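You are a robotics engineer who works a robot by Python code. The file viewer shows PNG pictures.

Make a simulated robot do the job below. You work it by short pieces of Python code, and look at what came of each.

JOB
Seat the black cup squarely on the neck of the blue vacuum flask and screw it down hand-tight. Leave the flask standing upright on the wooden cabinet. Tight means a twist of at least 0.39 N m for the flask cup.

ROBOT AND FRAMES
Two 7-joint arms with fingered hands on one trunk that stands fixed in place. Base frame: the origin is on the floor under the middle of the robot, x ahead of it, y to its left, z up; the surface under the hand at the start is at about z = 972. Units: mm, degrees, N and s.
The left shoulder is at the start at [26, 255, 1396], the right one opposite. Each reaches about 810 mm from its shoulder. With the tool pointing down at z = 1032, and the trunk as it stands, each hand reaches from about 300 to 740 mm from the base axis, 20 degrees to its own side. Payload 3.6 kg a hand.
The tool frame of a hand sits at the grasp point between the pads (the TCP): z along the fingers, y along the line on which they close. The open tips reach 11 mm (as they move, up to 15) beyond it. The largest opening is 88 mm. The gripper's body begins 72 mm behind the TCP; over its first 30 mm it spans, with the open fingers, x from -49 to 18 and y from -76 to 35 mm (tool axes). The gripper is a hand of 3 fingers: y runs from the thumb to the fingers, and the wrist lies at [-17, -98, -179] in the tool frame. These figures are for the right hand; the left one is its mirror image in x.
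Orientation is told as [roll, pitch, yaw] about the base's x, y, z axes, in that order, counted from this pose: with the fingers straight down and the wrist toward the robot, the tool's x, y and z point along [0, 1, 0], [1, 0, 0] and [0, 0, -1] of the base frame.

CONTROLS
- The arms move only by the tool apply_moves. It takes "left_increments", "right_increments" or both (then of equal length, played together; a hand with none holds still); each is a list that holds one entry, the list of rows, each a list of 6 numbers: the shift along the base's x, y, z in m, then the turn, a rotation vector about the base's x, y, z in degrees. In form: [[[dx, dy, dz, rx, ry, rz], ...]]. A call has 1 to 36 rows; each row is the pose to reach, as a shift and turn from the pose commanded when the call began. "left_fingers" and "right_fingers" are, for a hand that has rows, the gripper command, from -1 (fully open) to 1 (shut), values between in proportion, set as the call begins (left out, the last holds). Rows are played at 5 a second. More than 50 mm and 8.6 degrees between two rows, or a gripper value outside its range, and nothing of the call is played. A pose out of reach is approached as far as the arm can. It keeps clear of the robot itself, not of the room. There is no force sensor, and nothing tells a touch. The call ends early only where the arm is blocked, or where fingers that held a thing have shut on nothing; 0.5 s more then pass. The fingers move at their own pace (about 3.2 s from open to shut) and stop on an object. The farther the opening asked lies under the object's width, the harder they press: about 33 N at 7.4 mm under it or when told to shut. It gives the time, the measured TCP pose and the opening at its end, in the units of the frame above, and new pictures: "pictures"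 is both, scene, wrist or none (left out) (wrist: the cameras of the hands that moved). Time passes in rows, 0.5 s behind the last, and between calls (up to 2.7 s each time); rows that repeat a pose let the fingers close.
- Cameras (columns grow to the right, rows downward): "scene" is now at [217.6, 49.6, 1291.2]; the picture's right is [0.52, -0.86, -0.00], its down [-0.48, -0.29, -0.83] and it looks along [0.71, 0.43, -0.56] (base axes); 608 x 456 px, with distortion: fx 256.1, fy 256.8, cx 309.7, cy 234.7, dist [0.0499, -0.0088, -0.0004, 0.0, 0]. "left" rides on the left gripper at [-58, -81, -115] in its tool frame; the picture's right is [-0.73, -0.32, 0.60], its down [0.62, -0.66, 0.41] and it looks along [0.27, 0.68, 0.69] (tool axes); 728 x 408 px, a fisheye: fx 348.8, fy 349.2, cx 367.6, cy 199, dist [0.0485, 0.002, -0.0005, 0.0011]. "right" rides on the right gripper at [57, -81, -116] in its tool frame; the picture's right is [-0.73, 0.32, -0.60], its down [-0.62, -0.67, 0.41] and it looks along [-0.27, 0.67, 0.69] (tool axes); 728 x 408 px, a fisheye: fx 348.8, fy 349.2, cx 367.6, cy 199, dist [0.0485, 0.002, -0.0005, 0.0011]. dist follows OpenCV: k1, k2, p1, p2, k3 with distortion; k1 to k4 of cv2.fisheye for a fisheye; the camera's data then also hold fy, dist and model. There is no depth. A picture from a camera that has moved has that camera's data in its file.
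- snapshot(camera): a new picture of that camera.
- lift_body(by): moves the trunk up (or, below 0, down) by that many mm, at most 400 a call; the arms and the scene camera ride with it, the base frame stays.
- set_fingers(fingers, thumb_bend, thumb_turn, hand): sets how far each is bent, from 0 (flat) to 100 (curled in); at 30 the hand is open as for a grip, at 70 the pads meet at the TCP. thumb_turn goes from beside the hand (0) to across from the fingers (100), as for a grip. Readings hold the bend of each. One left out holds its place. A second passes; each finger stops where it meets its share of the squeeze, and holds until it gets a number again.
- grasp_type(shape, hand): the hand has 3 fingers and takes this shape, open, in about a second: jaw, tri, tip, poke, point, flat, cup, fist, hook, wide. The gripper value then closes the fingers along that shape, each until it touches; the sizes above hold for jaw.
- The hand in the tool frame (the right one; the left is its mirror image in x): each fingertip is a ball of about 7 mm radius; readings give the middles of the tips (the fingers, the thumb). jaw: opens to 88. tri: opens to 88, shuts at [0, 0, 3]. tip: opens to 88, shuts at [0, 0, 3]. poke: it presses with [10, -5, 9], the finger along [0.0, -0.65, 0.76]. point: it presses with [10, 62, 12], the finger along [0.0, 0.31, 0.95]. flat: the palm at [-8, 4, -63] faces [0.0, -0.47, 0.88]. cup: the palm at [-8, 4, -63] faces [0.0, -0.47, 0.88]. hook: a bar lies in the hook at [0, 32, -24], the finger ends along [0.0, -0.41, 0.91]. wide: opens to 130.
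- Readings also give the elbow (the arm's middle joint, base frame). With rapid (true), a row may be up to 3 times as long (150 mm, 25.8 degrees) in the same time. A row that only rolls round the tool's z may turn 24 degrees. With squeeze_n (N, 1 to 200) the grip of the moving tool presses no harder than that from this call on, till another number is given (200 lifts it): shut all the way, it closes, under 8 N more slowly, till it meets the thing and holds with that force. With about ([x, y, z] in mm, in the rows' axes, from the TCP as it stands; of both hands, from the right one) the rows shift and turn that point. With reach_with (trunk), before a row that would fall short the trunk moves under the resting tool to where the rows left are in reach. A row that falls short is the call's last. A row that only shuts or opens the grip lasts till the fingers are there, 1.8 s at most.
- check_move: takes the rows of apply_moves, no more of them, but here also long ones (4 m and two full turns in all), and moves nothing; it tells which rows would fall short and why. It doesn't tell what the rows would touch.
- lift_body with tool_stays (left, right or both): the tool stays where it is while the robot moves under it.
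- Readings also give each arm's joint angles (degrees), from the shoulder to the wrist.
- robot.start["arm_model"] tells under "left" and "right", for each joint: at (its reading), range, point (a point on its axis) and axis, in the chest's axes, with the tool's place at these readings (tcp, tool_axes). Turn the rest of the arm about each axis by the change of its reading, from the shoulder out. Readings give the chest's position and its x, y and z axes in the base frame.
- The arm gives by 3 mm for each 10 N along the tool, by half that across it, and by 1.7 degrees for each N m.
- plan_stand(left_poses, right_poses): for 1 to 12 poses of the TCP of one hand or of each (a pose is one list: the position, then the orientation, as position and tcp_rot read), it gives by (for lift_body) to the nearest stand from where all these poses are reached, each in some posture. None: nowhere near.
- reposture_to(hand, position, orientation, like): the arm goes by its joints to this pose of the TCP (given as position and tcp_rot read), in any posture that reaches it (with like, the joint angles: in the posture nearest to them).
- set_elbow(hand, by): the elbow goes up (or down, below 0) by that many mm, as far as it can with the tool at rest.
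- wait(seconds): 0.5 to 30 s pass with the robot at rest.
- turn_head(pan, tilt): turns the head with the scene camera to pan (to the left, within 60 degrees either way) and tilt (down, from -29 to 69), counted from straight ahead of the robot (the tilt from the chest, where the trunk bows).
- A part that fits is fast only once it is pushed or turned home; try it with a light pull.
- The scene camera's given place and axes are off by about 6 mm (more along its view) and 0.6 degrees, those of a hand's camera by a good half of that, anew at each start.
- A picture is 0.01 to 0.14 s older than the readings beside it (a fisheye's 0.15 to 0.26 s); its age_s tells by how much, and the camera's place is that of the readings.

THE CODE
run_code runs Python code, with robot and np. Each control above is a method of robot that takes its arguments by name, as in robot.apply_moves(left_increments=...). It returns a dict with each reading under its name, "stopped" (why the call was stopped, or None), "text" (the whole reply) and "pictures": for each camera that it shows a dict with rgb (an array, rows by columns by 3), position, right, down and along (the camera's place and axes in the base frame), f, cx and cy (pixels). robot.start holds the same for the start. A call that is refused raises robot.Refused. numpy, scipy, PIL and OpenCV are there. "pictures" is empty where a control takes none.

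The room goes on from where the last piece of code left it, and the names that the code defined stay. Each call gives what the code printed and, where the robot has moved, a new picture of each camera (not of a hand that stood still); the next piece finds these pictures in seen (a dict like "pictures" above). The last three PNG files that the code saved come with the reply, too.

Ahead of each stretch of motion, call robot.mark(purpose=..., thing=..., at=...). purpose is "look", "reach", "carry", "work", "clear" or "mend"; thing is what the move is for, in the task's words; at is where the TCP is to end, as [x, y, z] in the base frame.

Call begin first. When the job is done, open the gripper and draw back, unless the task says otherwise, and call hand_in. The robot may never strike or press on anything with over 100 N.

Request:
begin()

```text
The code runs in /workdir/runs/start0.
t: 0.0
left_position: [460.6, 339.9, 1340.5]
left_tcp_rot: [-0.1, 0.1, 0.0]
left_finger_gap: 87.7
left_shape: jaw
left_bend: [30.0, 30.0, 97.0]
left_fingertips: [[-9.6, 51.5, 3.2], [10.0, 50.9, 3.0], [-0.3, -50.9, 0.7]]
left_joint angles: [61.6, 55.0, -25.4, 115.5, 61.8, -105.2, 36.5]
left_elbow: [203.0, 504.6, 1328.1]
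right_position: [567.2, -32.2, 1416.0]
right_tcp_rot: [0.0, 0.0, 0.0]
right_finger_gap: 87.8
right_shape: jaw
right_bend: [30.0, 30.0, 97.0]
right_fingertips: [[9.8, 50.6, 3.6], [-10.3, 50.9, 2.3], [-0.6, -50.5, 0.4]]
right_joint angles: [107.2, 9.6, -75.9, 70.1, -112.8, 92.3, -122.5]
right_elbow: [322.5, -279.3, 1487.1]
trunk travel left (down, up): [-537.0, 220.0]
chest position: [10.0, 1.7, 1396.1]
chest axes: [[0.9998, 0.0, -0.0177], [0.0, 1.0, -0.001], [0.0177, 0.001, 0.9998]]
head pan, tilt: [31.1, 33.7]
at 0 s; pictures: scene, right, left
```

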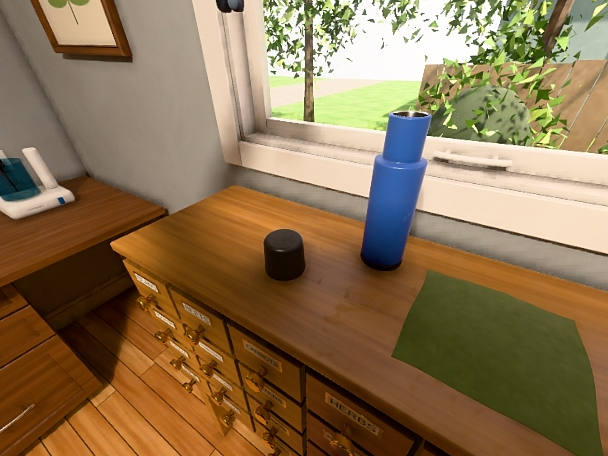

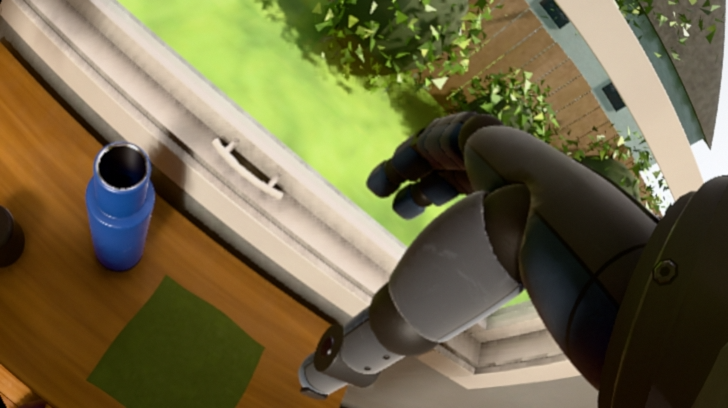

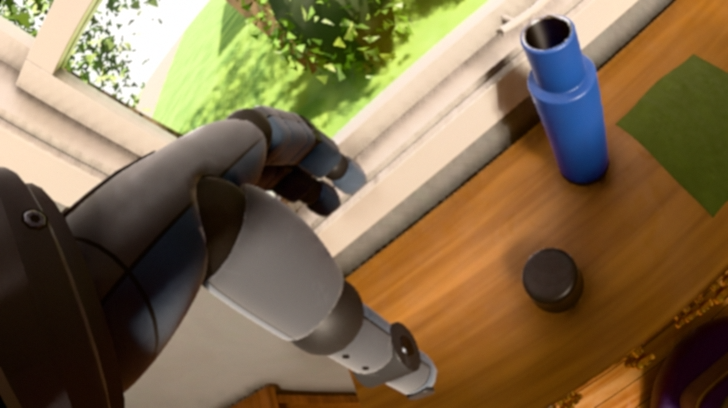

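```python
import cv2, json
from PIL import Image
S=robot.start
print(S.keys())
for k,p in S['pictures'].items():
    print(k,{a:(b if a!='rgb' else b.shape) for a,b in p.items()})
print(json.dumps(S['arm_model']))
def up(p,box,s,name):
    im=Image.fromarray(p['rgb']).crop(box); im=im.resize((im.width*s,im.height*s),Image.BICUBIC); im.save(name)
P=S['pictures']
up(P['scene'],(240,90,460,300),5,'a.png')
up(P['left'],(480,0,680,330),4,'b.png')
up(P['right'],(0,120,200,300),5,'c.png')
```

```text
dict_keys(['stopped', 'text', 't', 'left_position', 'left_tcp_rot', 'left_finger_gap', 'left_shape', 'left_bend', 'left_fingertips', 'left_joint angles', 'left_elbow', 'right_position', 'right_tcp_rot', 'right_finger_gap', 'right_shape', 'right_bend', 'right_fingertips', 'right_joint angles', 'right_elbow', 'trunk travel left (down, up)', 'chest position', 'chest axes', 'head pan, tilt', 'pictures', 'arm_model'])
scene {'position': array([ 217.6,   49.6, 1291.2]), 'right': array([ 5.167e-01, -8.562e-01, -7.000e-04]), 'down': array([-0.478 , -0.2879, -0.8298]), 'along': array([ 0.7103,  0.4291, -0.558 ]), 'f': 256.1, 'cx': 309.7, 'cy': 234.7, 'fy': 256.8, 'dist': array([ 0.0499, -0.0088, -0.0004,  0.    ,  0.    ]), 'model': 'radial', 'age_s': 0.082, 'rgb': (456, 608, 3)}
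right {'position': array([ 486. ,   24.7, 1533.2]), 'right': array([ 0.3193, -0.7343,  0.5991]), 'down': array([-0.6651, -0.6239, -0.4102]), 'along': array([ 0.675 , -0.2675, -0.6876]), 'f': 348.8, 'cx': 367.6, 'cy': 199.0, 'fy': 349.2, 'dist': array([ 0.0485,  0.002 , -0.0005,  0.0011]), 'model': 'fisheye', 'age_s': 0.23, 'rgb': (408, 728, 3)}
left {'position': array([ 378.8,  283.3, 1455.5]), 'right': array([-0.32  , -0.7352, -0.5976]), 'down': array([-0.665 ,  0.6235, -0.411 ]), 'along': array([ 0.6748,  0.2659, -0.6884]), 'f': 348.8, 'cx': 367.6, 'cy': 199.0, 'fy': 349.2, 'dist': array([ 0.0485,  0.002 , -0.0005,  0.0011]), 'model': 'fisheye', 'age_s': 0.16, 'rgb': (408, 728, 3)}
{"left": {"at": [61.62, 55.02, -25.4, 115.48, 61.76, -105.21, 36.55], "range": [[-66.0, 170.0], [-23.0, 147.0], [-147.0, 147.0], [2.0, 144.0], [-164.0, 164.0], [-115.0, 115.0], [-172.0, 172.0]], "point": [[15.9, 185.2, 1.0], [15.9, 253.2, 1.0], [63.2, 330.0, -24.3], [195.0, 501.8, -64.9], [258.8, 467.3, -1.1], [346.6, 354.6, 133.0], [380.5, 354.7, 89.7]], "axis": [[0.0, -1.0, -0.001], [0.4728, -0.0009, 0.8812], [-0.5051, -0.8196, 0.2703], [0.4493, -0.5171, -0.7285], [-0.4479, 0.5752, -0.6845], [-0.4684, -0.8031, -0.3683], [-0.6174, -0.0008, 0.7867]], "slides": [false, false, false, false, false, false, false], "tcp": [447.9, 338.0, -44.0], "tool_axes": [[-0.0001, 1.0, 0.0009], [0.9998, 0.0001, 0.0196], [0.0196, 0.0009, -0.9998]]}, "right": {"at": [107.18, 9.61, -75.94, 70.08, -112.77, 92.3, -122.54], "range": [[-66.0, 170.0], [-23.0, 147.0], [-147.0, 147.0], [2.0, 144.0], [-164.0, 164.0], [-115.0, 115.0], [-172.0, 172.0]], "point": [[16.0, -188.0, 0.6], [16.0, -256.0, 0.5], [104.0, -271.6, 28.0], [312.0, -280.3, 100.4], [373.6, -216.8, 139.2], [451.6, -51.9, 210.6], [485.5, -51.8, 167.3]], "axis":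 [[0.0, -1.0, -0.001], [0.2981, 0.0009, -0.9545], [0.9411, -0.1672, 0.2937], [-0.3279, -0.2405, 0.9136], [0.3979, 0.842, 0.3644], [-0.6631, 0.5384, -0.52], [0.6175, 0.0009, -0.7866]], "slides": [false, false, false, false, false, false, false], "tcp": [552.9, -34.9, 33.6], "tool_axes": [[0.0, 1.0, 0.0012], [0.9998, 0.0, 0.0198], [0.0198, 0.0012, -0.9998]]}}
at 0 s; pictures: a.png, b.png, c.png
```

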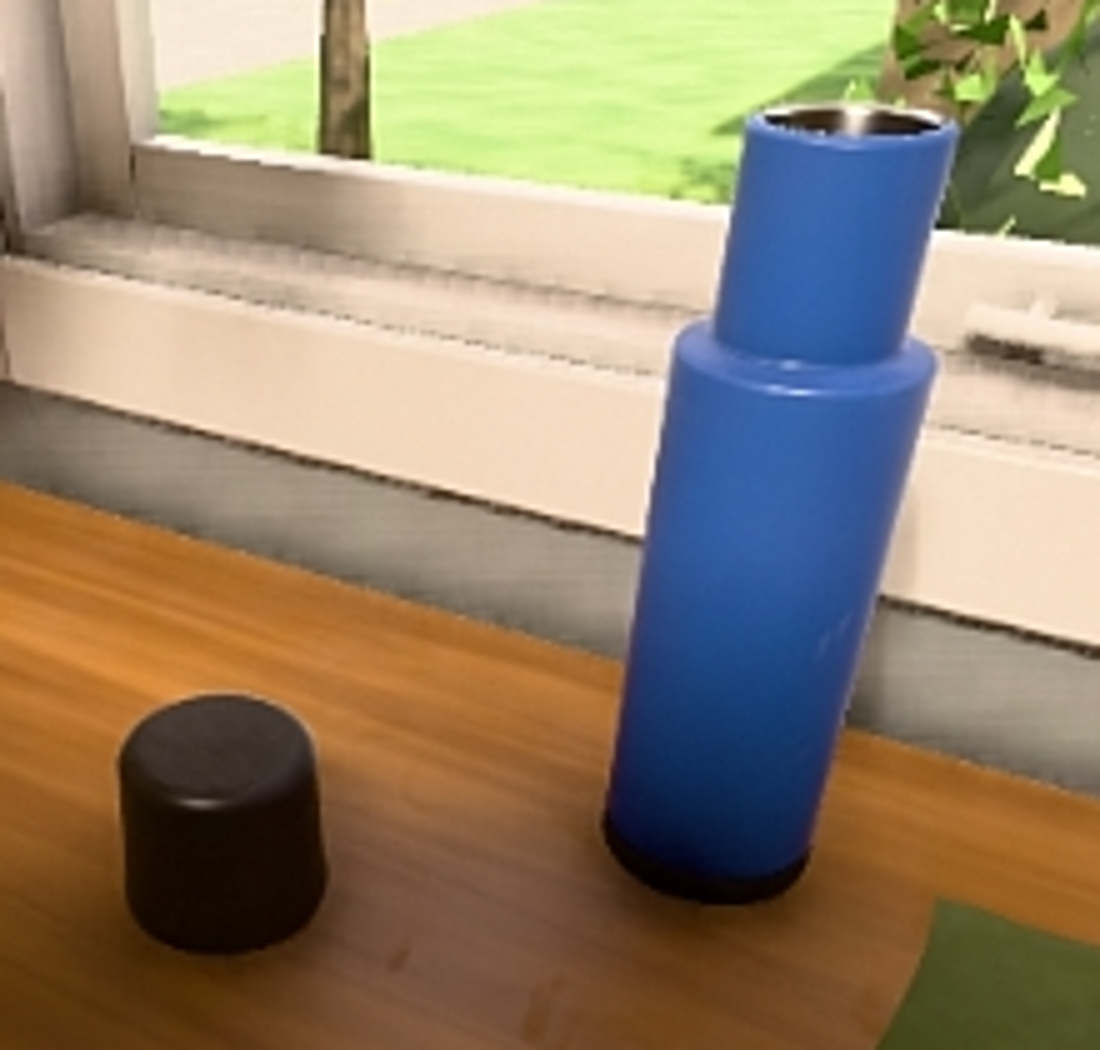

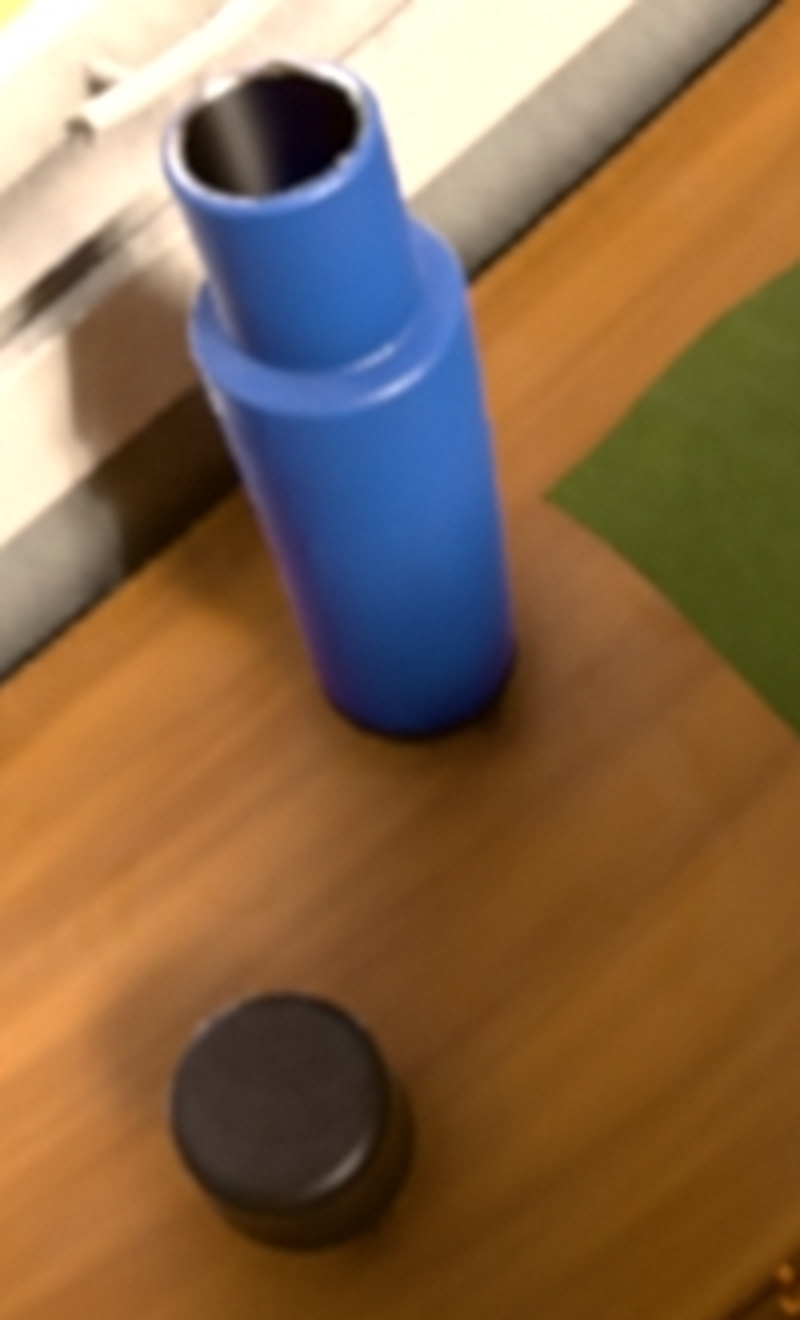

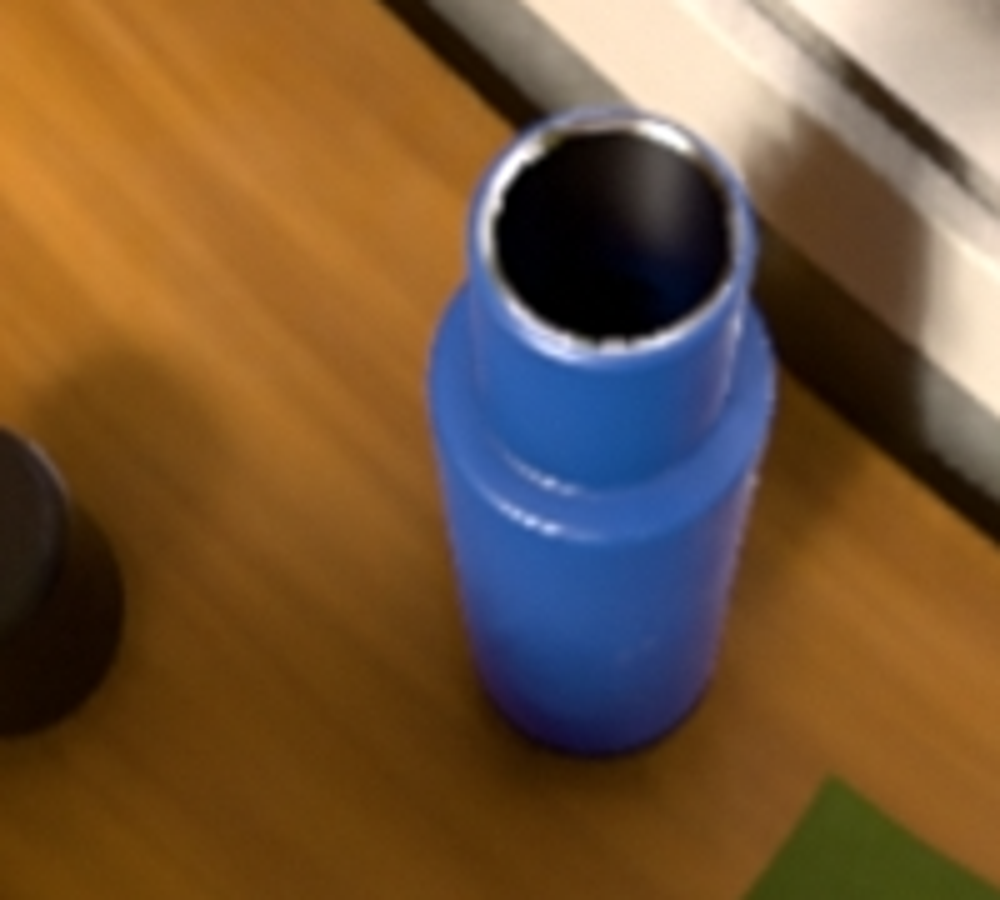

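```python
from scipy.spatial.transform import Rotation as Rot
from scipy.optimize import least_squares
np.set_printoptions(precision=2,suppress=True)
def Kof(p): return np.array([[p['f'],0,p['cx']],[0,p['fy'],p['cy']],[0,0,1.]])
def Rof(p): return np.array([p['right'],p['down'],p['along']])
def ray(p,u,v):
    pt=np.array([[[u,v]]],float)
    if p['model']=='fisheye': n=cv2.fisheye.undistortPoints(pt,Kof(p),np.array(p['dist'],float))
    else: n=cv2.undistortPoints(pt,Kof(p),np.array(p['dist'],float))
    d=Rof(p).T@np.array([n[0,0,0],n[0,0,1],1]); return d/np.linalg.norm(d)
def proj(p,X):
    X=np.atleast_2d(np.array(X,float)); c=(X-p['position'])@Rof(p).T
    if p['model']=='fisheye':
        r=np.hypot(c[:,0],c[:,1]); th=np.arctan2(r,c[:,2]); k=p['dist']
        td=th*(1+k[0]*th**2+k[1]*th**4+k[2]*th**6+k[3]*th**8); s=td/np.maximum(r,1e-9)
        return np.c_[p['f']*c[:,0]*s+p['cx'],p['fy']*c[:,1]*s+p['cy']]
    return cv2.projectPoints(c,np.zeros(3),np.zeros(3),Kof(p),np.array(p['dist'],float))[0][:,0]
def onz(p,u,v,z):
    d=ray(p,u,v); return p['position']+d*(z-p['position'][2])/d[2]
def tri(obs):
    A=np.zeros((3,3));b=np.zeros(3)
    for p,u,v in obs:
        d=ray(p,u,v);M=np.eye(3)-np.outer(d,d);A+=M;b+=M@p['position']
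    X=np.linalg.solve(A,b)
    return X,[proj(p,X)[0]-[u,v] for p,u,v in obs]
sc,L,R=P['scene'],P['left'],P['right']
fs=lambda x,y:(sc,240+x/5-.5,90+y/5-.5)
fl=lambda x,y:(L,480+x/4-.5,y/4-.5)
fr=lambda x,y:(R,x/5-.5,120+y/5-.5)
print('mouth',tri([fs(853,119),fl(270,131),fr(612,234)]))
print('cloth corner',tri([fs(936,897),fl(545,495),fr(831,773)]))
print('cloth corner2',tri([(sc,391.5,356),(L,714,215),(R,87,380)]))
print('cup top',tri([fs(216,750),fl(280,1098)]))
print('cup bottom front', onz(*fs(228,953),972), onz(*fl(310,1249),972))
print('flask bottom front', onz(*fs(705,903),972),onz(*fl(425,741),972),onz(*fr(597,757),972))
```

```text
mouth (array([ 617.37,  134.42, 1228.  ]), [array([-2.28,  1.63]), array([ 1.73, -2.68]), array([ 0.53, -1.25])])
cloth corner (array([632.51,  52.96, 975.38]), [array([-1.02,  0.26]), array([ 0.87, -0.69]), array([ 0.32, -0.61])])
cloth corner2 (array([436.02,  58.35, 973.45]), [array([-0.2 ,  0.13]), array([ 0.29, -0.2 ]), array([-0.02, -0.29])])
cup top (array([ 504.1 ,  279.06, 1035.96]), [array([-0.82,  0.28]), array([ 0.13, -1.28])])
cup bottom front [478.81 258.23 972.  ] [473.4  300.25 972.  ]
flask bottom front [591.32 122.71 972.  ] [591.39 158.61 972.  ] [590.4  112.42 972.  ]
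at 0 s; pictures: none, as the robot has not moved
```

```python
def circ(c,r,z,n=180):
    a=np.linspace(0,2*np.pi,n,endpoint=False); return np.c_[c[0]+r*np.cos(a),c[1]+r*np.sin(a),np.full(n,z)]
def adj(p,d):
    q=dict(p); Rm=Rot.from_rotvec(np.radians(d[3:6])).as_matrix()
    q['position']=p['position']+d[:3]
    for k in('right','down','along'): q[k]=Rm@p[k]
    return q
def side_res(p,u,v,c,r):
    d=ray(p,u,v); n=np.array([-d[1],d[0]]);n/=np.linalg.norm(n)
    w=c-p['position'][:2]; t=(w@d[:2])/(d[:2]@d[:2])
    return (abs(n@w)-r)/t*p['f']
def circ_res(p,u,v,c,r,z):
    q=proj(p,circ(c,r,z,360)); return cv2.pointPolygonTest(q.astype(np.float32)*50,(float(u*50),float(v*50)),True)/50
def circ_res(p,u,v,c,r,z):
    q=proj(p,circ(c,r,z,240)); a=q;b=np.roll(q,-1,0); x=np.array([u,v]); e=b-a
    t=np.clip(((x-a)*e).sum(1)/(e*e).sum(1),0,1); dd=x-a-t[:,None]*e; dist=np.linalg.norm(dd,axis=1); i=dist.argmin()
    return dist[i]*np.sign(e[i,0]*dd[i,1]-e[i,1]*dd[i,0])
obs=[]
def add(f,i,kind,pts):
    for x,y in pts: obs.append((i,kind)+f(x,y)[1:])
add(fs,0,'neck',[(741,160),(716,320),(950,170),(910,330)])
add(fs,0,'body',[(667,390),(640,570),(611,780),(932,390),(880,590),(820,820)])
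add(fs,0,'top',[(748,119),(850,103),(959,124)])
add(fs,0,'base',[(705,904),(640,884),(775,892)])
add(fl,1,'neck',[(175,195),(207,280),(385,125),(407,205)])
add(fl,1,'body',[(213,405),(275,560),(318,675),(475,310),(495,470),(513,630)])
add(fl,1,'top',[(163,150),(300,58),(365,85)])
add(fl,1,'base',[(425,741),(365,730),(485,715)])
add(fr,2,'neck',[(469,270),(754,280)])
add(fr,2,'body',[(433,430),(455,570),(475,660),(770,430),(742,560),(720,650)])
add(fr,2,'top',[(610,105),(510,148),(715,150),(470,220),(755,225)])
add(fr,2,'base',[(597,758),(520,735),(670,735)])
add(fr,2,'sh',[(440,325),(765,335)])
add(fl,1,'sh',[(193,305),(440,235)])
add(fs,0,'sh',[(690,327),(925,345)])
add(fs,0,'cb',[(228,954),(150,930),(300,930),(327,880),(125,890)])
add(fl,1,'cb',[(310,1249),(385,1210),(413,1140),(245,1235)])
add(fs,0,'ct',[(216,694),(150,715),(290,718),(122,755)])
add(fl,1,'ct',[(280,992),(200,1025),(170,1100),(360,1025)])
pts=[[(0,)+fs(936,897)[1:],(1,)+fl(545,495)[1:],(2,)+fr(831,773)[1:]],[(0,391.5,356),(1,714,215),(2,87,380)]]
def res(x):
    c=x[:2];Rb,Rn,zt,zs=x[2:6];cc=x[6:8];rb,rt,zc,z0=x[8:12]
    cams=[adj(p,x[12+6*i:18+6*i]) for i,p in enumerate([sc,L,R])]
    r=[]
    for i,k,u,v in obs:
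        p=cams[i]
        r.append({'neck':lambda:side_res(p,u,v,c,Rn),'body':lambda:side_res(p,u,v,c,Rb),'top':lambda:circ_res(p,u,v,c,Rn-.5,zt-.5),
         'base':lambda:circ_res(p,u,v,c,Rb,z0+.5),'sh':lambda:circ_res(p,u,v,c,Rb-1,zs-1),'cb':lambda:circ_res(p,u,v,cc,rb,z0),'ct':lambda:circ_res(p,u,v,cc,rt,zc)}[k]()/0.5)
    for j,o in enumerate(pts):
        X=[x[30+2*j],x[31+2*j],z0+1.5]
        for i,u,v in o: r+=list((proj(cams[i],X)[0]-[u,v])/0.8)
    for i,s in enumerate([1,.55,.55]): r+=list(x[12+6*i:15+6*i]/(4*s))+list(x[15+6*i:18+6*i]/(.4*s))
    r.append((z0-972)/2)
    return np.array(r)
x0=np.r_[620,134,38,28,1228,1165,504,279,36,31,1036,972,np.zeros(18),632,53,436,58]
s=least_squares(res,x0,diff_step=None,x_scale=1.0,loss='soft_l1')
print(s.x[:12]);print(s.x[12:30].reshape(3,6));print(s.fun[:len(obs)]*.5)
print(np.sqrt(np.diag(np.linalg.inv(s.jac.T@s.jac)))[:12])
fit0=s.x.copy()
# wall / sill
for n,o in dict(handleL=[fs(972,315),fl(80,125),(R,216,143)]).items(): print(n,tri(o))
print(onz(sc,235,185,972),onz(sc,111,243,972),onz(sc,607,288,972),onz(sc,440,450,972))
```

```text
[ 617.9   135.12   38.41   27.47 1224.34 1163.27  502.45  279.39   37.75
   32.51 1032.33  971.85]
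[[ 0.35  0.96 -1.39 -0.26  0.49  0.31]
 [-0.26 -0.83  0.04 -0.09  0.39 -0.  ]
 [ 0.15  0.51  0.56 -0.12  0.18 -0.09]]
[-0.15 -0.42 -0.09  0.09 -0.2  -0.05 -0.21 -0.52 -0.18 -0.02  0.16  0.57
  0.26 -0.16  0.49 -1.23 -0.37  0.32  0.01  0.34  0.72  0.26 -0.31  1.07
 -0.25 -0.48 -0.35 -0.26 -0.5  -0.28 -0.63 -0.02  0.12  0.57  0.07  0.46
  0.11  0.04  0.55  0.08  0.31 -0.44 -0.34  0.24  0.18 -0.47  0.3  -0.3
  0.14 -0.22  0.28  0.41 -0.18 -0.16  0.47 -0.61  0.6  -0.09 -0.24  0.13
  0.03 -0.32  0.18  0.43  0.01 -0.8  -0.09 -0.42  0.31 -0.04  0.31]
[2.15 1.86 0.28 0.24 1.44 1.64 2.06 1.96 0.55 0.57 2.25 1.91]
handleL (array([ 774.39,  107.99, 1137.82]), [array([-2.05,  1.98]), array([ 3.6 , -2.47]), array([ 0.03, -4.11])])
[740.58 636.93 972.  ] [383.97 633.33 972.  ] [ 741.54 -204.41  972.  ] [367.44  -8.52 972.  ]
at 0 s; pictures: none, as the robot has not moved
```

```python
def yline(obs):
    A=[];b=[]
    for p,u,v in obs:
        d=ray(p,u,v); n=np.array([-d[2],d[0]]);n/=np.linalg.norm(n); A.append(n);b.append(n@p['position'][[0,2]])
    return np.linalg.lstsq(np.array(A),np.array(b),rcond=None)[0]
print('trim lower edge',yline([fs(400,483),fl(560,70)]),'trim upper',yline([fs(400,345),fl(400,10)]))
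g=lambda p:dict(p,rgb=(255*(p['rgb']/255.)**.5).astype(np.uint8))
up(g(sc),(255,220,315,290),14,'a.png')
up(g(L),(510,235,600,325),10,'b.png')
R0=np.array([[0,1,0],[1,0,0],[0,0,-1.]]).T
def Rtool(rpy): return Rot.from_euler('xyz',rpy,degrees=True).as_matrix()@R0
def rpy_of(Rm): return Rot.from_matrix(Rm@R0.T).as_euler('xyz',degrees=True)
AM=S['arm_model']; CP=np.array(S['chest position']); CA=np.array(S['chest axes']).T
def fk(h,q,dz=0,allp=False):
    m=AM[h]; Rm=np.eye(3);t=np.zeros(3); ps=[]
    for i in range(7):
        a=np.array(m['axis'][i]);a/=np.linalg.norm(a);p=np.array(m['point'][i]); ps.append(Rm@p+t)
        Ri=Rot.from_rotvec(a*np.radians(q[i]-m['at'][i])).as_matrix()
        t=t+Rm@(p-Ri@p);Rm=Rm@Ri
    c=CP+[0,0,dz]
    X=c+CA@(Rm@np.array(m['tcp'])+t); T=CA@Rm@np.array(m['tool_axes']).T
    return (X,T,[c+CA@p for p in ps]) if allp else (X,T)
def ik(h,X,T,q0,dz=0,w=.02):
    lo,hi=np.array(AM[h]['range']).T
    def f(q):
        x,t=fk(h,q,dz); return np.r_[x-X,np.degrees(Rot.from_matrix(t@T.T).as_rotvec())*3,w*(q-q0)]
    s=least_squares(f,np.clip(q0,lo+3.1,hi-3.1),bounds=(lo+3,hi-3)); return s.x,np.linalg.norm(s.fun[:6])
for dz in (0,120,200):
    print('dz',dz)
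    for ys in (range(0,121,20),range(0,-181,-30)):
        q=np.array(AM['left']['at'])
        for y in ys:
            q,e=ik('left',np.array([618,135,1210.]),Rtool([0,0,y]),q,dz); print(y,q.round(),round(e,1),fk('left',q,dz,True)[2][3].round())
```

```text
trim lower edge [ 732.27 1039.42] trim upper [ 757.31 1097.31]
dz 0
0 [ 67.  17. -50.  77.  33. -86.  41.] 0.0 [ 312.  327. 1290.]
20 [ 68.  13. -52.  74.  23. -95.  59.] 0.0 [ 318.  301. 1293.]
40 [  70.    6.  -52.   66.   16. -104.   74.] 0.0 [ 325.  267. 1302.]
60 [  74.   -1.  -51.   53.   12. -110.   88.] 0.0 [ 329.  227. 1321.]
80 [  81.  -12.  -49.   26.   11. -109.  102.] 0.0 [ 326.  170. 1366.]
100 [  86.  -17.  -46.   11.   12. -108.  117.] 18.7 [ 320.  146. 1394.]
120 [  88.  -14.  -60.   11.   34. -112.  137.] 38.5 [ 322.  152. 1397.]
0 [ 67.  17. -50.  77.  33. -86.  41.] 0.0 [ 312.  327. 1290.]
-30 [ 67.  20. -46.  72.  51. -76.   6.] 0.0 [ 309.  340. 1292.]
-60 [ 70.  15. -41.  55.  68. -80. -35.] 0.0 [ 320.  318. 1310.]
-90 [ 86.   1. -37.  11.  74. -89. -83.] 4.2 [ 339.  244. 1392.]
-120 [  87.   -0.  -40.   11.   74.  -98. -108.] 35.3 [ 339.  235. 1396.]
-150 [  88.   -3.  -47.   11.   72. -107. -134.] 58.3 [ 337.  218. 1401.]
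-180 [  90.   -6.  -67.   11.   76. -112. -162.] 67.4 [ 333.  194. 1403.]
dz 120
0 [ 56.  16. -53.  72.  26. -72.  42.] 0.0 [ 287.  320. 1356.]
20 [ 57.  11. -53.  69.  15. -82.  61.] 0.0 [ 292.  293. 1356.]
40 [ 59.   4. -52.  60.   8. -91.  77.] 0.0 [ 300.  256. 1365.]
60 [ 63.  -4. -51.  44.   5. -97.  92.] 0.0 [ 309.  212. 1389.]
80 [ 74. -16. -48.  11.   6. -91. 107.] 5.6 [ 312.  146. 1451.]
100 [ 74. -16. -44.  11.   7. -97. 123.] 26.9 [ 314.  149. 1454.]
120 [  75.  -15.  -36.   11.    7. -101.  139.] 45.8 [ 317.  156. 1458.]
0 [ 56.  16. -53.  72.  26. -72.  42.] 0.0 [ 287.  320. 1356.]
-30 [ 57.  19. -50.  66.  48. -62.   3.] 0.0 [ 288.  335. 1364.]
-60 [ 62.  13. -43.  48.  68. -67. -44.] 0.0 [ 305.  307. 1385.]
-90 [ 75.   1. -39.  11.  75. -77. -90.] 12.8 [ 332.  244. 1451.]
-120 [  76.   -0.  -43.   11.   75.  -87. -114.] 42.8 [ 333.  235. 1457.]
-150 [  78.   -3.  -51.   11.   72.  -95. -138.] 64.4 [ 332.  217. 1463.]
-180 [  79.   -6.  -62.   11.   67. -101. -164.] 72.9 [ 329.  195. 1466.]
dz 200
0 [ 51.  13. -54.  61.  21. -60.  42.] 0.0 [ 274.  303. 1412.]
20 [ 51.   8. -53.  58.  10. -71.  63.] 0.0 [ 278.  274. 1412.]
40 [ 54.   1. -52.  47.   3. -79.  80.] 0.0 [ 287.  235. 1425.]
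60 [ 63. -12. -51.  20.   2. -79.  96.] 0.0 [ 301.  170. 1471.]
80 [ 66. -15. -48.  11.   3. -81. 111.] 20.0 [ 302.  151. 1491.]
100 [ 67. -15. -43.  11.   3. -87. 126.] 40.5 [ 305.  154. 1496.]
120 [ 67. -15. -34.  11.   3. -92. 141.] 58.6 [ 309.  160. 1501.]
0 [ 51.  13. -54.  61.  21. -60.  42.] 0.0 [ 274.  303. 1412.]
-30 [ 53.  15. -52.  55.  48. -50.  -2.] 0.0 [ 279.  315. 1422.]
-60 [ 60.   7. -41.  29.  69. -58. -59.] 0.1 [ 305.  271. 1455.]
-90 [ 67.   1. -38.  11.  74. -68. -95.] 27.0 [ 321.  243. 1493.]
-120 [  69.   -0.  -43.   11.   73.  -78. -118.] 55.8 [ 323.  234. 1500.]
-150 [  71.   -3.  -50.   11.   69.  -86. -141.] 76.3 [ 324.  218. 1506.]
-180 [  72.   -6.  -63.   11.   66.  -91. -166.] 84.3 [ 321.  196. 1509.]
at 0 s; pictures: a.png, b.png
```

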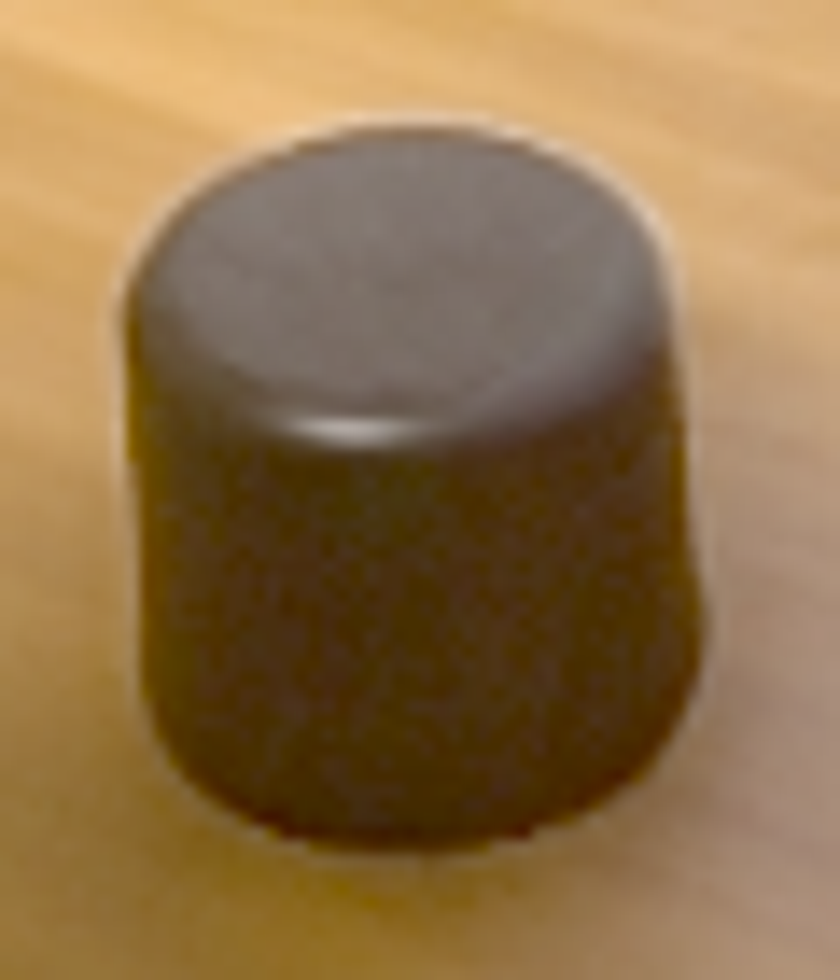

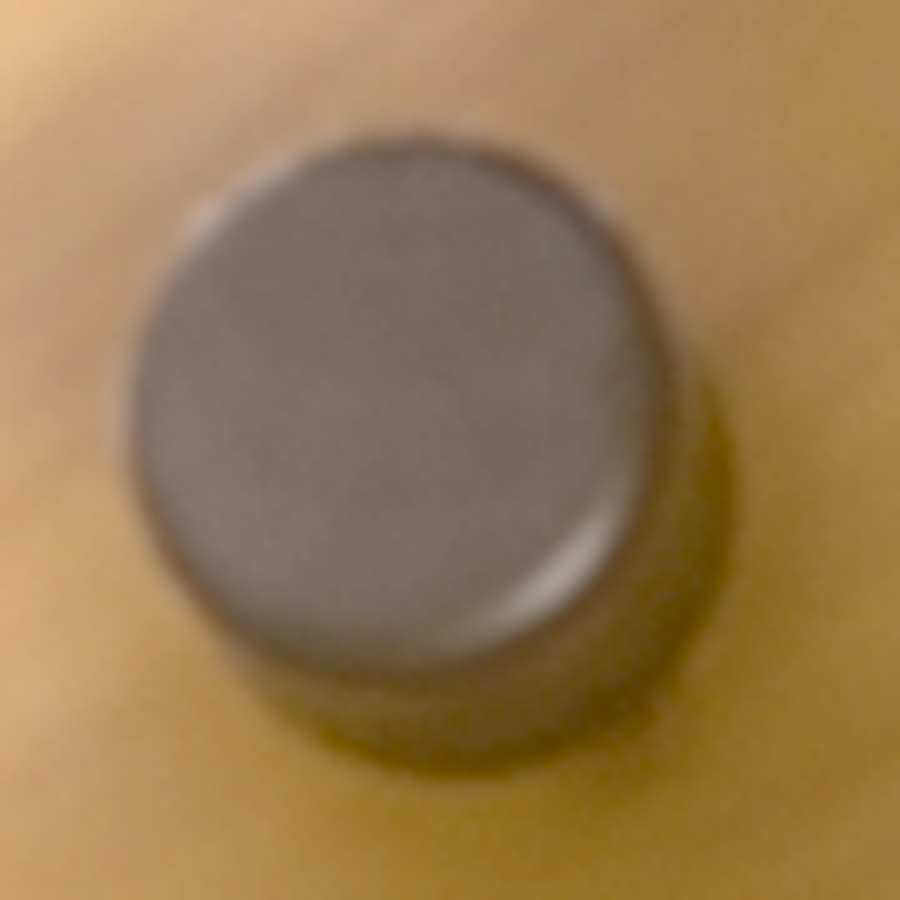

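```python
from scipy.spatial.transform import Slerp
from scipy.interpolate import CubicSpline, PchipInterpolator
cmd={h:(np.array(S[h+'_position'],float),Rtool(S[h+'_tcp_rot'])) for h in('left','right')}
def rows_of(h,poses):
    X0,T0=cmd[h]
    return [[list(map(float,np.r_[(X-X0)/1000,np.degrees(Rot.from_matrix(T@T0.T).as_rotvec())])) for X,T in poses]]
def ease(n):
    t=np.arange(1,n+1)/n; return .35*t+.65*(3*t**2-2*t**3)
def bez(ps,s):
    ps=[np.array(p,float) for p in ps]
    while len(ps)>1: ps=[a*(1-s)+b*s for a,b in zip(ps[:-1],ps[1:])]
    return ps[0]
def path(h,ctrl,T,n,rs=(0,1)):
    X0,T0=cmd[h]; sl=Slerp([0,1],Rot.from_matrix([T0,T]))
    return [(bez([X0]+ctrl,s),sl(float(np.clip((s-rs[0])/(rs[1]-rs[0]),0,1))).as_matrix()) for s in ease(n)]
F=np.array([617.9,135.1]);C=np.array([502.5,279.4])
for yaw in (0,-15,-30,10):
    TR=Rtool([90,0,yaw]); G=np.r_[F,1090]
    pre=G-TR[:,2]*85
    pr=path('right',[pre-TR[:,2]*90+[0,0,60],pre],TR,16,(0,.9))
    q=np.array(AM['right']['at']);print('yaw',yaw)
    for i,(X,T) in enumerate(pr+[(G,TR)]):
        q,e=ik('right',X,T,q)
        if i%3==0 or i==16: print(X.round(),q.round(),round(e,1),fk('right',q,0,True)[2][3].round())
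    print(robot.check_move(right_increments=rows_of('right',pr+[(G,TR)]))['text'])
pl=[(np.r_[C,1090],Rtool([0,0,0])),(np.r_[C,1012],Rtool([0,0,0])),(np.r_[C,1250],Rtool([0,0,20])),(np.r_[F,1285],Rtool([0,0,50])),(np.r_[F,1210],Rtool([0,0,50])),(np.r_[F,1210],Rtool([0,0,-10])),(np.r_[F,1210],Rtool([0,0,-75]))]
print(robot.check_move(left_increments=rows_of('left',pl))['text'])
```

```text
yaw 0
[ 570.  -33. 1401.] [ 104.   11.  -76.   72. -114.   89. -121.] 0.0 [ 327. -287. 1477.]
[ 585.  -32. 1323.] [  91.   20.  -73.   82. -117.   74. -112.] 0.0 [ 329. -334. 1406.]
[ 601.  -22. 1230.] [  72.   25.  -69.   83. -121.   47. -109.] 0.0 [ 308. -363. 1313.]
[ 612.    1. 1154.] [  55.   20.  -62.   68.  -97.   21. -136.] 0.0 [ 279. -337. 1231.]
[ 617.   29. 1108.] [  37.   -1.  -24.   55.  -90.   31. -169.] 22.2 [ 232. -238. 1161.]
[ 618.   50. 1090.] [  37.   -3.  -25.   52.  -90.   28. -169.] 33.1 [ 231. -224. 1161.]
[ 618.  135. 1090.] [  42.  -12.  -32.   42.  -90.   18. -169.] 40.0 [ 244. -176. 1185.]
right hand would fall short: row 17 (row 17: the arm is stretched; short by 74.0 mm and 0.0 degrees; the last pose is in reach with the trunk moved by -150.0 mm; with reach_with the robot looks for a place from which the rows are in reach)
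right fingertips at the last pose, as now bent (base frame): [[667.0, 137.0, 1102.0], [667.0, 137.0, 1082.0], [565.0, 135.0, 1092.0]]
yaw -15
[ 568.  -32. 1401.] [ 104.   11.  -76.   73. -114.   90. -120.] 0.0 [ 327. -289. 1477.]
[ 570.  -30. 1323.] [  91.   21.  -74.   88. -121.   76. -105.] 0.0 [ 327. -342. 1406.]
[ 575.  -18. 1230.] [  71.   28.  -72.   95. -138.   52.  -89.] 0.0 [ 300. -377. 1306.]
[ 582.    4. 1154.] [  47.   23.  -60.   86. -159.   25.  -77.] 0.0 [ 251. -352. 1202.]
[ 590.   33. 1108.] [  35.    9.  -48.   65. -161.   -3.  -81.] 0.0 [ 216. -279. 1149.]
[ 596.   53. 1090.] [  36.    3.  -49.   54. -161.  -11.  -81.] 0.0 [ 223. -248. 1153.]
[ 618.  135. 1090.] [  52.  -19.  -51.   11. -161.  -27.  -79.] 2.1 [ 259. -129. 1229.]
every row is in reach
right fingertips at the last pose, as now bent (base frame): [[666.0, 123.0, 1102.0], [666.0, 123.0, 1082.0], [567.0, 148.0, 1092.0]]
yaw -30
[ 565.  -31. 1401.] [ 104.   12.  -76.   74. -114.   90. -119.] 0.0 [ 327. -289. 1477.]
[ 556.  -24. 1323.] [  91.   21.  -76.   93. -125.   79.  -98.] 0.0 [ 327. -342. 1407.]
[ 551.   -8. 1230.] [  70.   28.  -75.  104. -152.   61.  -73.] 0.0 [ 300. -374. 1302.]
[ 554.   16. 1154.] [  14.  -20.   -6.   95. -161.   42. -144.] 10.2 [ 121. -144. 1119.]
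[ 565.   43. 1108.] [  14.  -15.  -17.   76. -147.    6. -135.] 0.0 [ 121. -166. 1111.]
[ 575.   61. 1090.] [  19.  -13.  -23.   65. -144.   -4. -131.] 0.0 [ 145. -171. 1119.]
[ 618.  135. 1090.] [  45.  -20.  -48.   24. -119.  -27. -126.] 0.2 [ 237. -127. 1203.]
right hand would fall short: row 9, 10, 11, 12, 13, 14, 15, 16, 17 (row 9: joint 5 at its end (1 is at the shoulder); short by 26.0 mm and 8.0 degrees; another posture of the arm reaches the last pose; with reach_with the robot looks for a place from which the rows are in reach)
right fingertips at the last pose, as now bent (base frame): [[662.0, 111.0, 1102.0], [662.0, 111.0, 1082.0], [573.0, 160.0, 1092.0]]
yaw 10
[ 572.  -32. 1401.] [ 104.   11.  -76.   71. -113.   89. -122.] 0.0 [ 327. -286. 1477.]
[ 594.  -31. 1323.] [  91.   18.  -73.   76. -115.   73. -118.] 0.0 [ 331. -325. 1407.]
[ 618.  -20. 1230.] [  73.   21.  -67.   72. -109.   48. -125.] 0.0 [ 316. -343. 1316.]
[ 632.    2. 1154.] [  56.   10.  -47.   50.  -81.   37. -166.] 0.0 [ 292. -288. 1234.]
[ 635.   31. 1108.] [  44.   -2.  -23.   46.  -90.   40. -169.] 40.5 [ 259. -234. 1188.]
[ 633.   51. 1090.] [  43.   -4.  -24.   44.  -90.   37. -169.] 50.3 [ 254. -221. 1184.]
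[ 618.  135. 1090.] [  45.  -11.  -30.   39.  -90.   28. -169.] 52.1 [ 255. -179. 1196.]
right hand would fall short: row 11, 12, 13, 14, 15, 16, 17 (row 11: joint 7 at its end (1 is at the shoulder); short by 9.0 mm and 3.0 degrees; the last pose is in reach with the trunk moved by -200.0 mm; with reach_with the robot looks for a place from which the rows are in reach)
right fingertips at the last pose, as now bent (base frame): [[666.0, 145.0, 1102.0], [666.0, 145.0, 1082.0], [566.0, 126.0, 1092.0]]
every row is in reach
left fingertips at the last pose, as now bent (base frame): [[620.0, 83.0, 1209.0], [639.0, 88.0, 1209.0], [603.0, 184.0, 1210.0]]
at 0 s; pictures: scene
```

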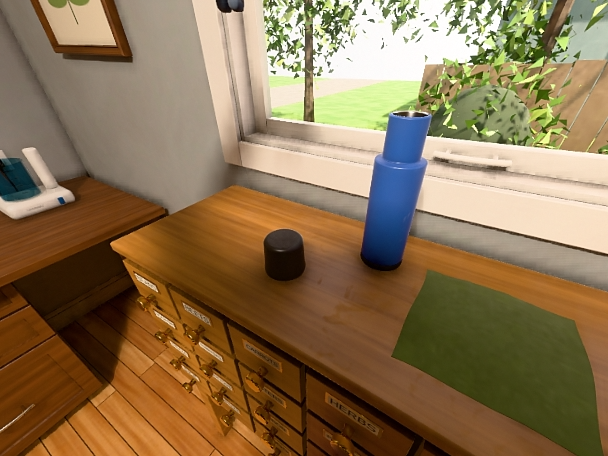

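```python
for roll,yaw,z in [(90,-22,1110),(80,-22,1105),(75,-15,1100),(75,-22,1100),(75,-28,1100),(70,-22,1100),(70,-15,1095)]:
    TR=Rtool([roll,0,yaw]); G=np.r_[F,z]
    pre=G-TR[:,2]*85
    pr=path('right',[pre-TR[:,2]*70+[20,0,50],pre],TR,16,(0,.9))
    q=np.array(AM['right']['at']);print('---',roll,yaw,z)
    full=pr+[(G-TR[:,2]*d,TR) for d in (60,40,20,0)]
    for i,(X,T) in enumerate(full):
        q,e=ik('right',X,T,q)
        if i in(9,12,15,19): print(X.round(),q.round(),round(e,1),fk('right',q,0,True)[2][3].round())
    print(robot.check_move(right_increments=rows_of('right',full+[(G+TR[:,2]*15,TR)]))['text'].split('\n')[0])
```

```text
--- 90 -22 1110
[ 581.   17. 1167.] [  29.    3.  -29.   89. -161.   39. -110.] 0.1 [ 195. -256. 1133.]
[ 584.   41. 1126.] [  24.   -2.  -30.   73. -155.    7. -107.] 0.0 [ 174. -230. 1121.]
[ 586.   56. 1110.] [  26.   -4.  -33.   66. -154.   -1. -106.] 0.0 [ 180. -218. 1126.]
[ 618.  135. 1110.] [  41.  -17.  -34.   35. -154.  -14. -105.] 0.0 [ 232. -145. 1187.]
every row is in reach
--- 80 -22 1105
[ 582.   19. 1181.] [  41.   13.  -44.   91. -161.   46.  -93.] 4.8 [ 241. -303. 1173.]
[ 585.   42. 1138.] [  20.  -15.  -13.   80. -154.   27. -133.] 0.0 [ 153. -168. 1123.]
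[ 587.   57. 1120.] [  21.  -15.  -15.   74. -150.   20. -134.] 0.0 [ 156. -167. 1125.]
[ 618.  135. 1105.] [  36.  -20.  -22.   45. -161.    3. -117.] 0.6 [ 215. -137. 1176.]
right hand would fall short: row 11, 12, 13, 17, 18, 19, 20, 21 (row 11: joint 5 at its end (1 is at the shoulder); short by 19.0 mm and 7.0 degrees; another posture of the arm reaches the last pose; with reach_with the robot looks for a place from which the rows are in reach)
--- 75 -15 1100
[ 594.   17. 1186.] [  60.   22.  -68.   87. -152.   39.  -78.] 0.0 [ 288. -346. 1251.]
[ 597.   40. 1142.] [  39.   10.  -48.   77. -161.   21.  -85.] 0.0 [ 234. -289. 1165.]
[ 597.   56. 1122.] [  37.    6.  -45.   71. -161.   17.  -90.] 0.0 [ 225. -264. 1155.]
[ 618.  135. 1100.] [  43.  -11.  -42.   44. -161.    6.  -98.] 0.0 [ 246. -174. 1188.]
every row is in reach
--- 75 -22 1100
[ 582.   21. 1186.] [  56.   21.  -65.   91. -161.   46.  -72.] 2.7 [ 281. -339. 1235.]
[ 586.   44. 1142.] [  20.  -20.   -8.   82. -161.   34. -136.] 0.0 [ 151. -144. 1131.]
[ 587.   59. 1122.] [  21.  -20.   -9.   77. -158.   27. -137.] 0.0 [ 151. -143. 1132.]
[ 618.  135. 1100.] [  36.  -20.  -21.   46. -161.    8. -121.] 5.8 [ 216. -138. 1176.]
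right hand would fall short: row 11, 12, 13, 14, 15, 16, 17, 18, 19, 20, 21 (row 11: joint 5 at its end (1 is at the shoulder); short by 16.0 mm and 5.0 degrees; another posture of the arm reaches the last pose; with reach_with the robot looks for a place from which the rows are in reach)
--- 75 -28 1100
[ 573.   25. 1186.] [  79.   22.  -96.   94. -161.   48.  -39.] 12.9 [ 319. -347. 1335.]
[ 577.   48. 1142.] [  18.  -20.  -10.   83. -161.   29. -135.] 14.4 [ 137. -143. 1126.]
[ 579.   63. 1122.] [  18.  -20.  -11.   77. -161.   22. -133.] 12.3 [ 139. -142. 1127.]
[ 618.  135. 1100.] [  36.  -20.  -21.   45. -161.    4. -120.] 21.2 [ 215. -138. 1175.]
right hand would fall short: row 10, 11, 12, 13, 14, 15, 16, 17, 18, 19, 20, 21 (row 10: joint 5 at its end (1 is at the shoulder); short by 10.0 mm and 3.0 degrees; another posture of the arm reaches the last pose; with reach_with the robot looks for a place from which the rows are in reach)
--- 70 -22 1100
[ 584.   23. 1195.] [  63.   21.  -72.   92. -159.   50.  -68.] 0.0 [ 296. -341. 1263.]
[ 587.   46. 1150.] [  22.  -20.   -7.   83. -161.   39. -138.] 9.5 [ 160. -144. 1136.]
[ 588.   61. 1129.] [  22.  -20.   -9.   78. -161.   32. -136.] 7.0 [ 158. -143. 1135.]
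[ 618.  135. 1100.] [  37.  -20.  -20.   47. -161.   13. -124.] 12.3 [ 219. -138. 1179.]
right hand would fall short: row 11, 12, 13, 14, 15, 16, 17, 18, 19, 20, 21 (row 11: joint 5 at its end (1 is at the shoulder); short by 7.0 mm and 2.0 degrees; another posture of the arm reaches the last pose; with reach_with the robot looks for a place from which the rows are in reach)
--- 70 -15 1095
[ 595.   19. 1190.] [  63.   21.  -70.   86. -150.   43.  -79.] 0.0 [ 296. -342. 1264.]
[ 597.   43. 1145.] [  41.   10.  -49.   78. -161.   28.  -87.] 0.0 [ 241. -288. 1171.]
[ 597.   58. 1124.] [  37.    4.  -43.   73. -161.   24.  -94.] 0.0 [ 227. -259. 1156.]
[ 618.  135. 1095.] [  42.  -13.  -37.   46. -161.   12. -106.] 0.0 [ 241. -167. 1186.]
every row is in reach
at 0 s; pictures: scene
```

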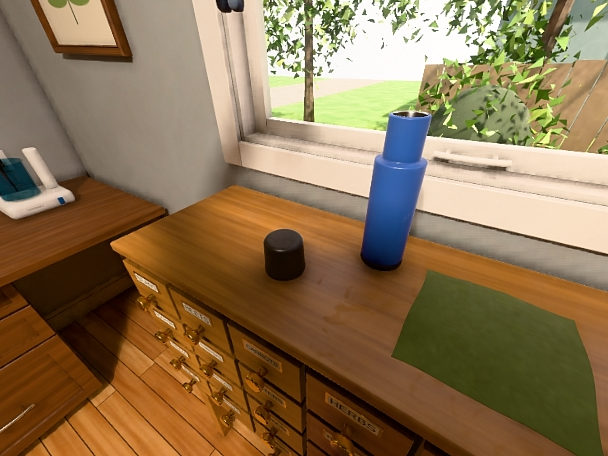

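```python
log=[]
def show(r,hs=('left','right')):
    print('t',r['t'],'stopped',r['stopped'])
    for h in hs: print(h,r[h+'_position'],r[h+'_tcp_rot'],'gap',r[h+'_finger_gap'],r[h+'_bend'],r[h+'_fingertips'],r[h+'_joint angles'])
def go(left=None,right=None,quiet=False,**kw):
    a={}
    if left is not None:a['left_increments']=rows_of('left',left)
    if right is not None:a['right_increments']=rows_of('right',right)
    r=robot.apply_moves(**a,**kw)
    if left is not None:cmd['left']=left[-1]
    if right is not None:cmd['right']=right[-1]
    log.append(r)
    if r['stopped']: print(r['text'])
    elif not quiet: show(r)
    return r
TR=Rtool([78,0,-13]); G=np.r_[F,1105]; pre=G-TR[:,2]*75
pr=path('right',[pre-TR[:,2]*70+[20,0,50],pre],TR,18,(0,.9))
TL=Rtool([0,0,0])
pl=path('left',[np.r_[C,1190],np.r_[C,1075]],TL,18)
ck=robot.check_move(right_increments=rows_of('right',pr+[(G-TR[:,2]*d,TR) for d in(50,25,0,-10)]))['text'];print(ck)
if ck.startswith('every'):
    robot.mark(purpose='reach',thing='blue vacuum flask (right hand) and black cup (left hand)',at=list(map(float,pre)))
    show(robot.grasp_type(shape='wide',hand='right'))
    r=go(pl,pr); print(r['text'])
```

```text
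every row is in reach
right fingertips at the last pose, as now bent (base frame): [[669.0, 137.0, 1114.0], [668.0, 133.0, 1094.0], [569.0, 156.0, 1105.0]]
t 0.9 stopped None
left [460.8, 339.6, 1340.6] [-0.1, 0.1, 0.0] gap 87.7 [30.0, 30.0, 97.0] [[-9.6, 51.5, 3.2], [10.0, 50.9, 3.0], [-0.3, -50.9, 0.7]] [61.7, 55.0, -25.4, 115.4, 61.8, -105.3, 36.6]
right [567.1, -31.8, 1415.7] [-0.1, 0.1, 0.0] gap 129.7 [15.0, 0.0, 100.0] [[10.1, 71.3, -11.0], [-10.3, 71.4, -11.0], [-1.2, -70.9, -12.7]] [107.2, 9.5, -76.0, 70.0, -112.8, 92.3, -122.6]
t 5.7 stopped None
left [501.6, 277.8, 1076.7] [-0.1, 0.1, 0.0] gap 87.7 [30.0, 30.0, 97.0] [[-9.6, 51.5, 3.2], [10.0, 50.9, 3.0], [-0.3, -50.9, 0.7]] [35.3, 46.8, -42.2, 107.9, 32.2, -73.2, 43.7]
right [600.1, 60.5, 1122.8] [77.9, 0.3, -13.0] gap 129.7 [15.0, 0.0, 100.0] [[10.1, 71.3, -11.0], [-10.3, 71.4, -11.0], [0.7, -70.9, -12.0]] [39.3, 7.1, -49.6, 69.0, -157.5, 11.5, -87.1]
t: 5.7
left_position: [501.6, 277.8, 1076.7]
left_tcp_rot: [-0.1, 0.1, 0.0]
left_finger_gap: 87.7
left_shape: jaw
left_bend: [30.0, 30.0, 97.0]
left_fingertips: [[-9.6, 51.5, 3.2], [10.0, 50.9, 3.0], [-0.3, -50.9, 0.7]]
left_joint angles: [35.3, 46.8, -42.2, 107.9, 32.2, -73.2, 43.7]
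left_elbow: [172.1, 467.8, 1219.5]
right_position: [600.1, 60.5, 1122.8]
right_tcp_rot: [77.9, 0.3, -13.0]
right_finger_gap: 129.7
right_shape: wide
right_bend: [15.0, 0.0, 100.0]
right_fingertips: [[10.1, 71.3, -11.0], [-10.3, 71.4, -11.0], [0.7, -70.9, -12.0]]
right_joint angles: [39.3, 7.1, -49.6, 69.0, -157.5, 11.5, -87.1]
right_elbow: [233.8, -270.0, 1162.4]
left joints allow a turn about the tool's z of: [200.0, -60.0]
right joints allow a turn about the tool's z of: [110.0, -50.0]
trunk travel left (down, up): [-537.0, 220.0]
chest position: [9.6, 1.3, 1395.9]
chest axes: [[0.9998, 0.0, -0.0174], [0.0, 1.0, -0.0007], [0.0174, 0.0007, 0.9998]]
head pan, tilt: [31.1, 33.7]
at 6 s; pictures: scene, right, left
```

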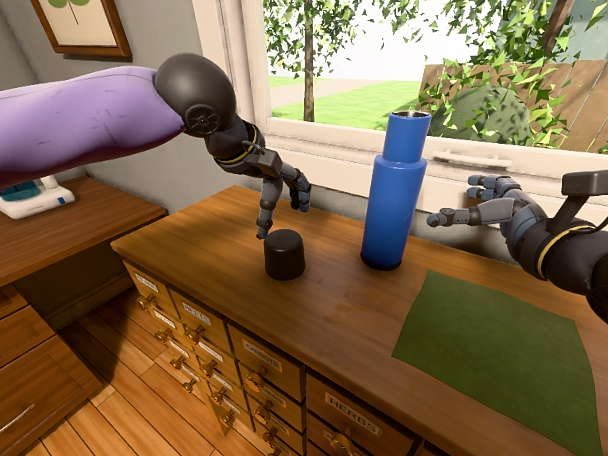

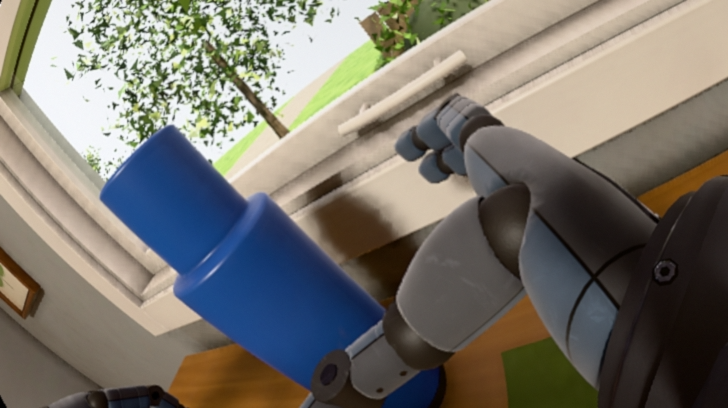

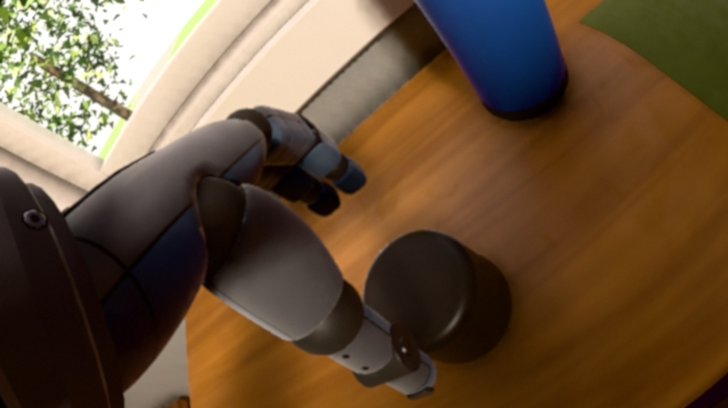

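```python
P1=dict(seen)
from PIL import ImageDraw
def over(p,box,s,name,curves=(),gam=.7,marks=()):
    im=Image.fromarray((255*(p['rgb']/255.)**gam).astype(np.uint8)).crop(box); im=im.resize((im.width*s,im.height*s),Image.BICUBIC); d=ImageDraw.Draw(im)
    for c in curves:
        q=(proj(p,c)+.5-box[:2])*s
        for x,y in q: d.ellipse([x-1,y-1,x+1,y+1],fill=(255,0,0))
    for x,y in marks:
        x=(x+.5-box[0])*s;y=(y+.5-box[1])*s; d.ellipse([x-1.5,y-1.5,x+1.5,y+1.5],fill=(0,255,0))
    im.save(name)
x=fit0
cv=[circ(F,27.5,1224.3,90),circ(F,38.4,1163,90),circ(F,38.4,972,90),circ(C,37.7,972,90),circ(C,32.5,1032.3,90)]
over(P1['left'],(330,200,550,410),5,'a.png',cv,.55)
over(P1['right'],(80,100,460,408),3,'b.png',cv)
over(P1['left'],(400,0,620,140),5,'c.png',cv)
```

```text
at 6 s; pictures: a.png, b.png, c.png
```

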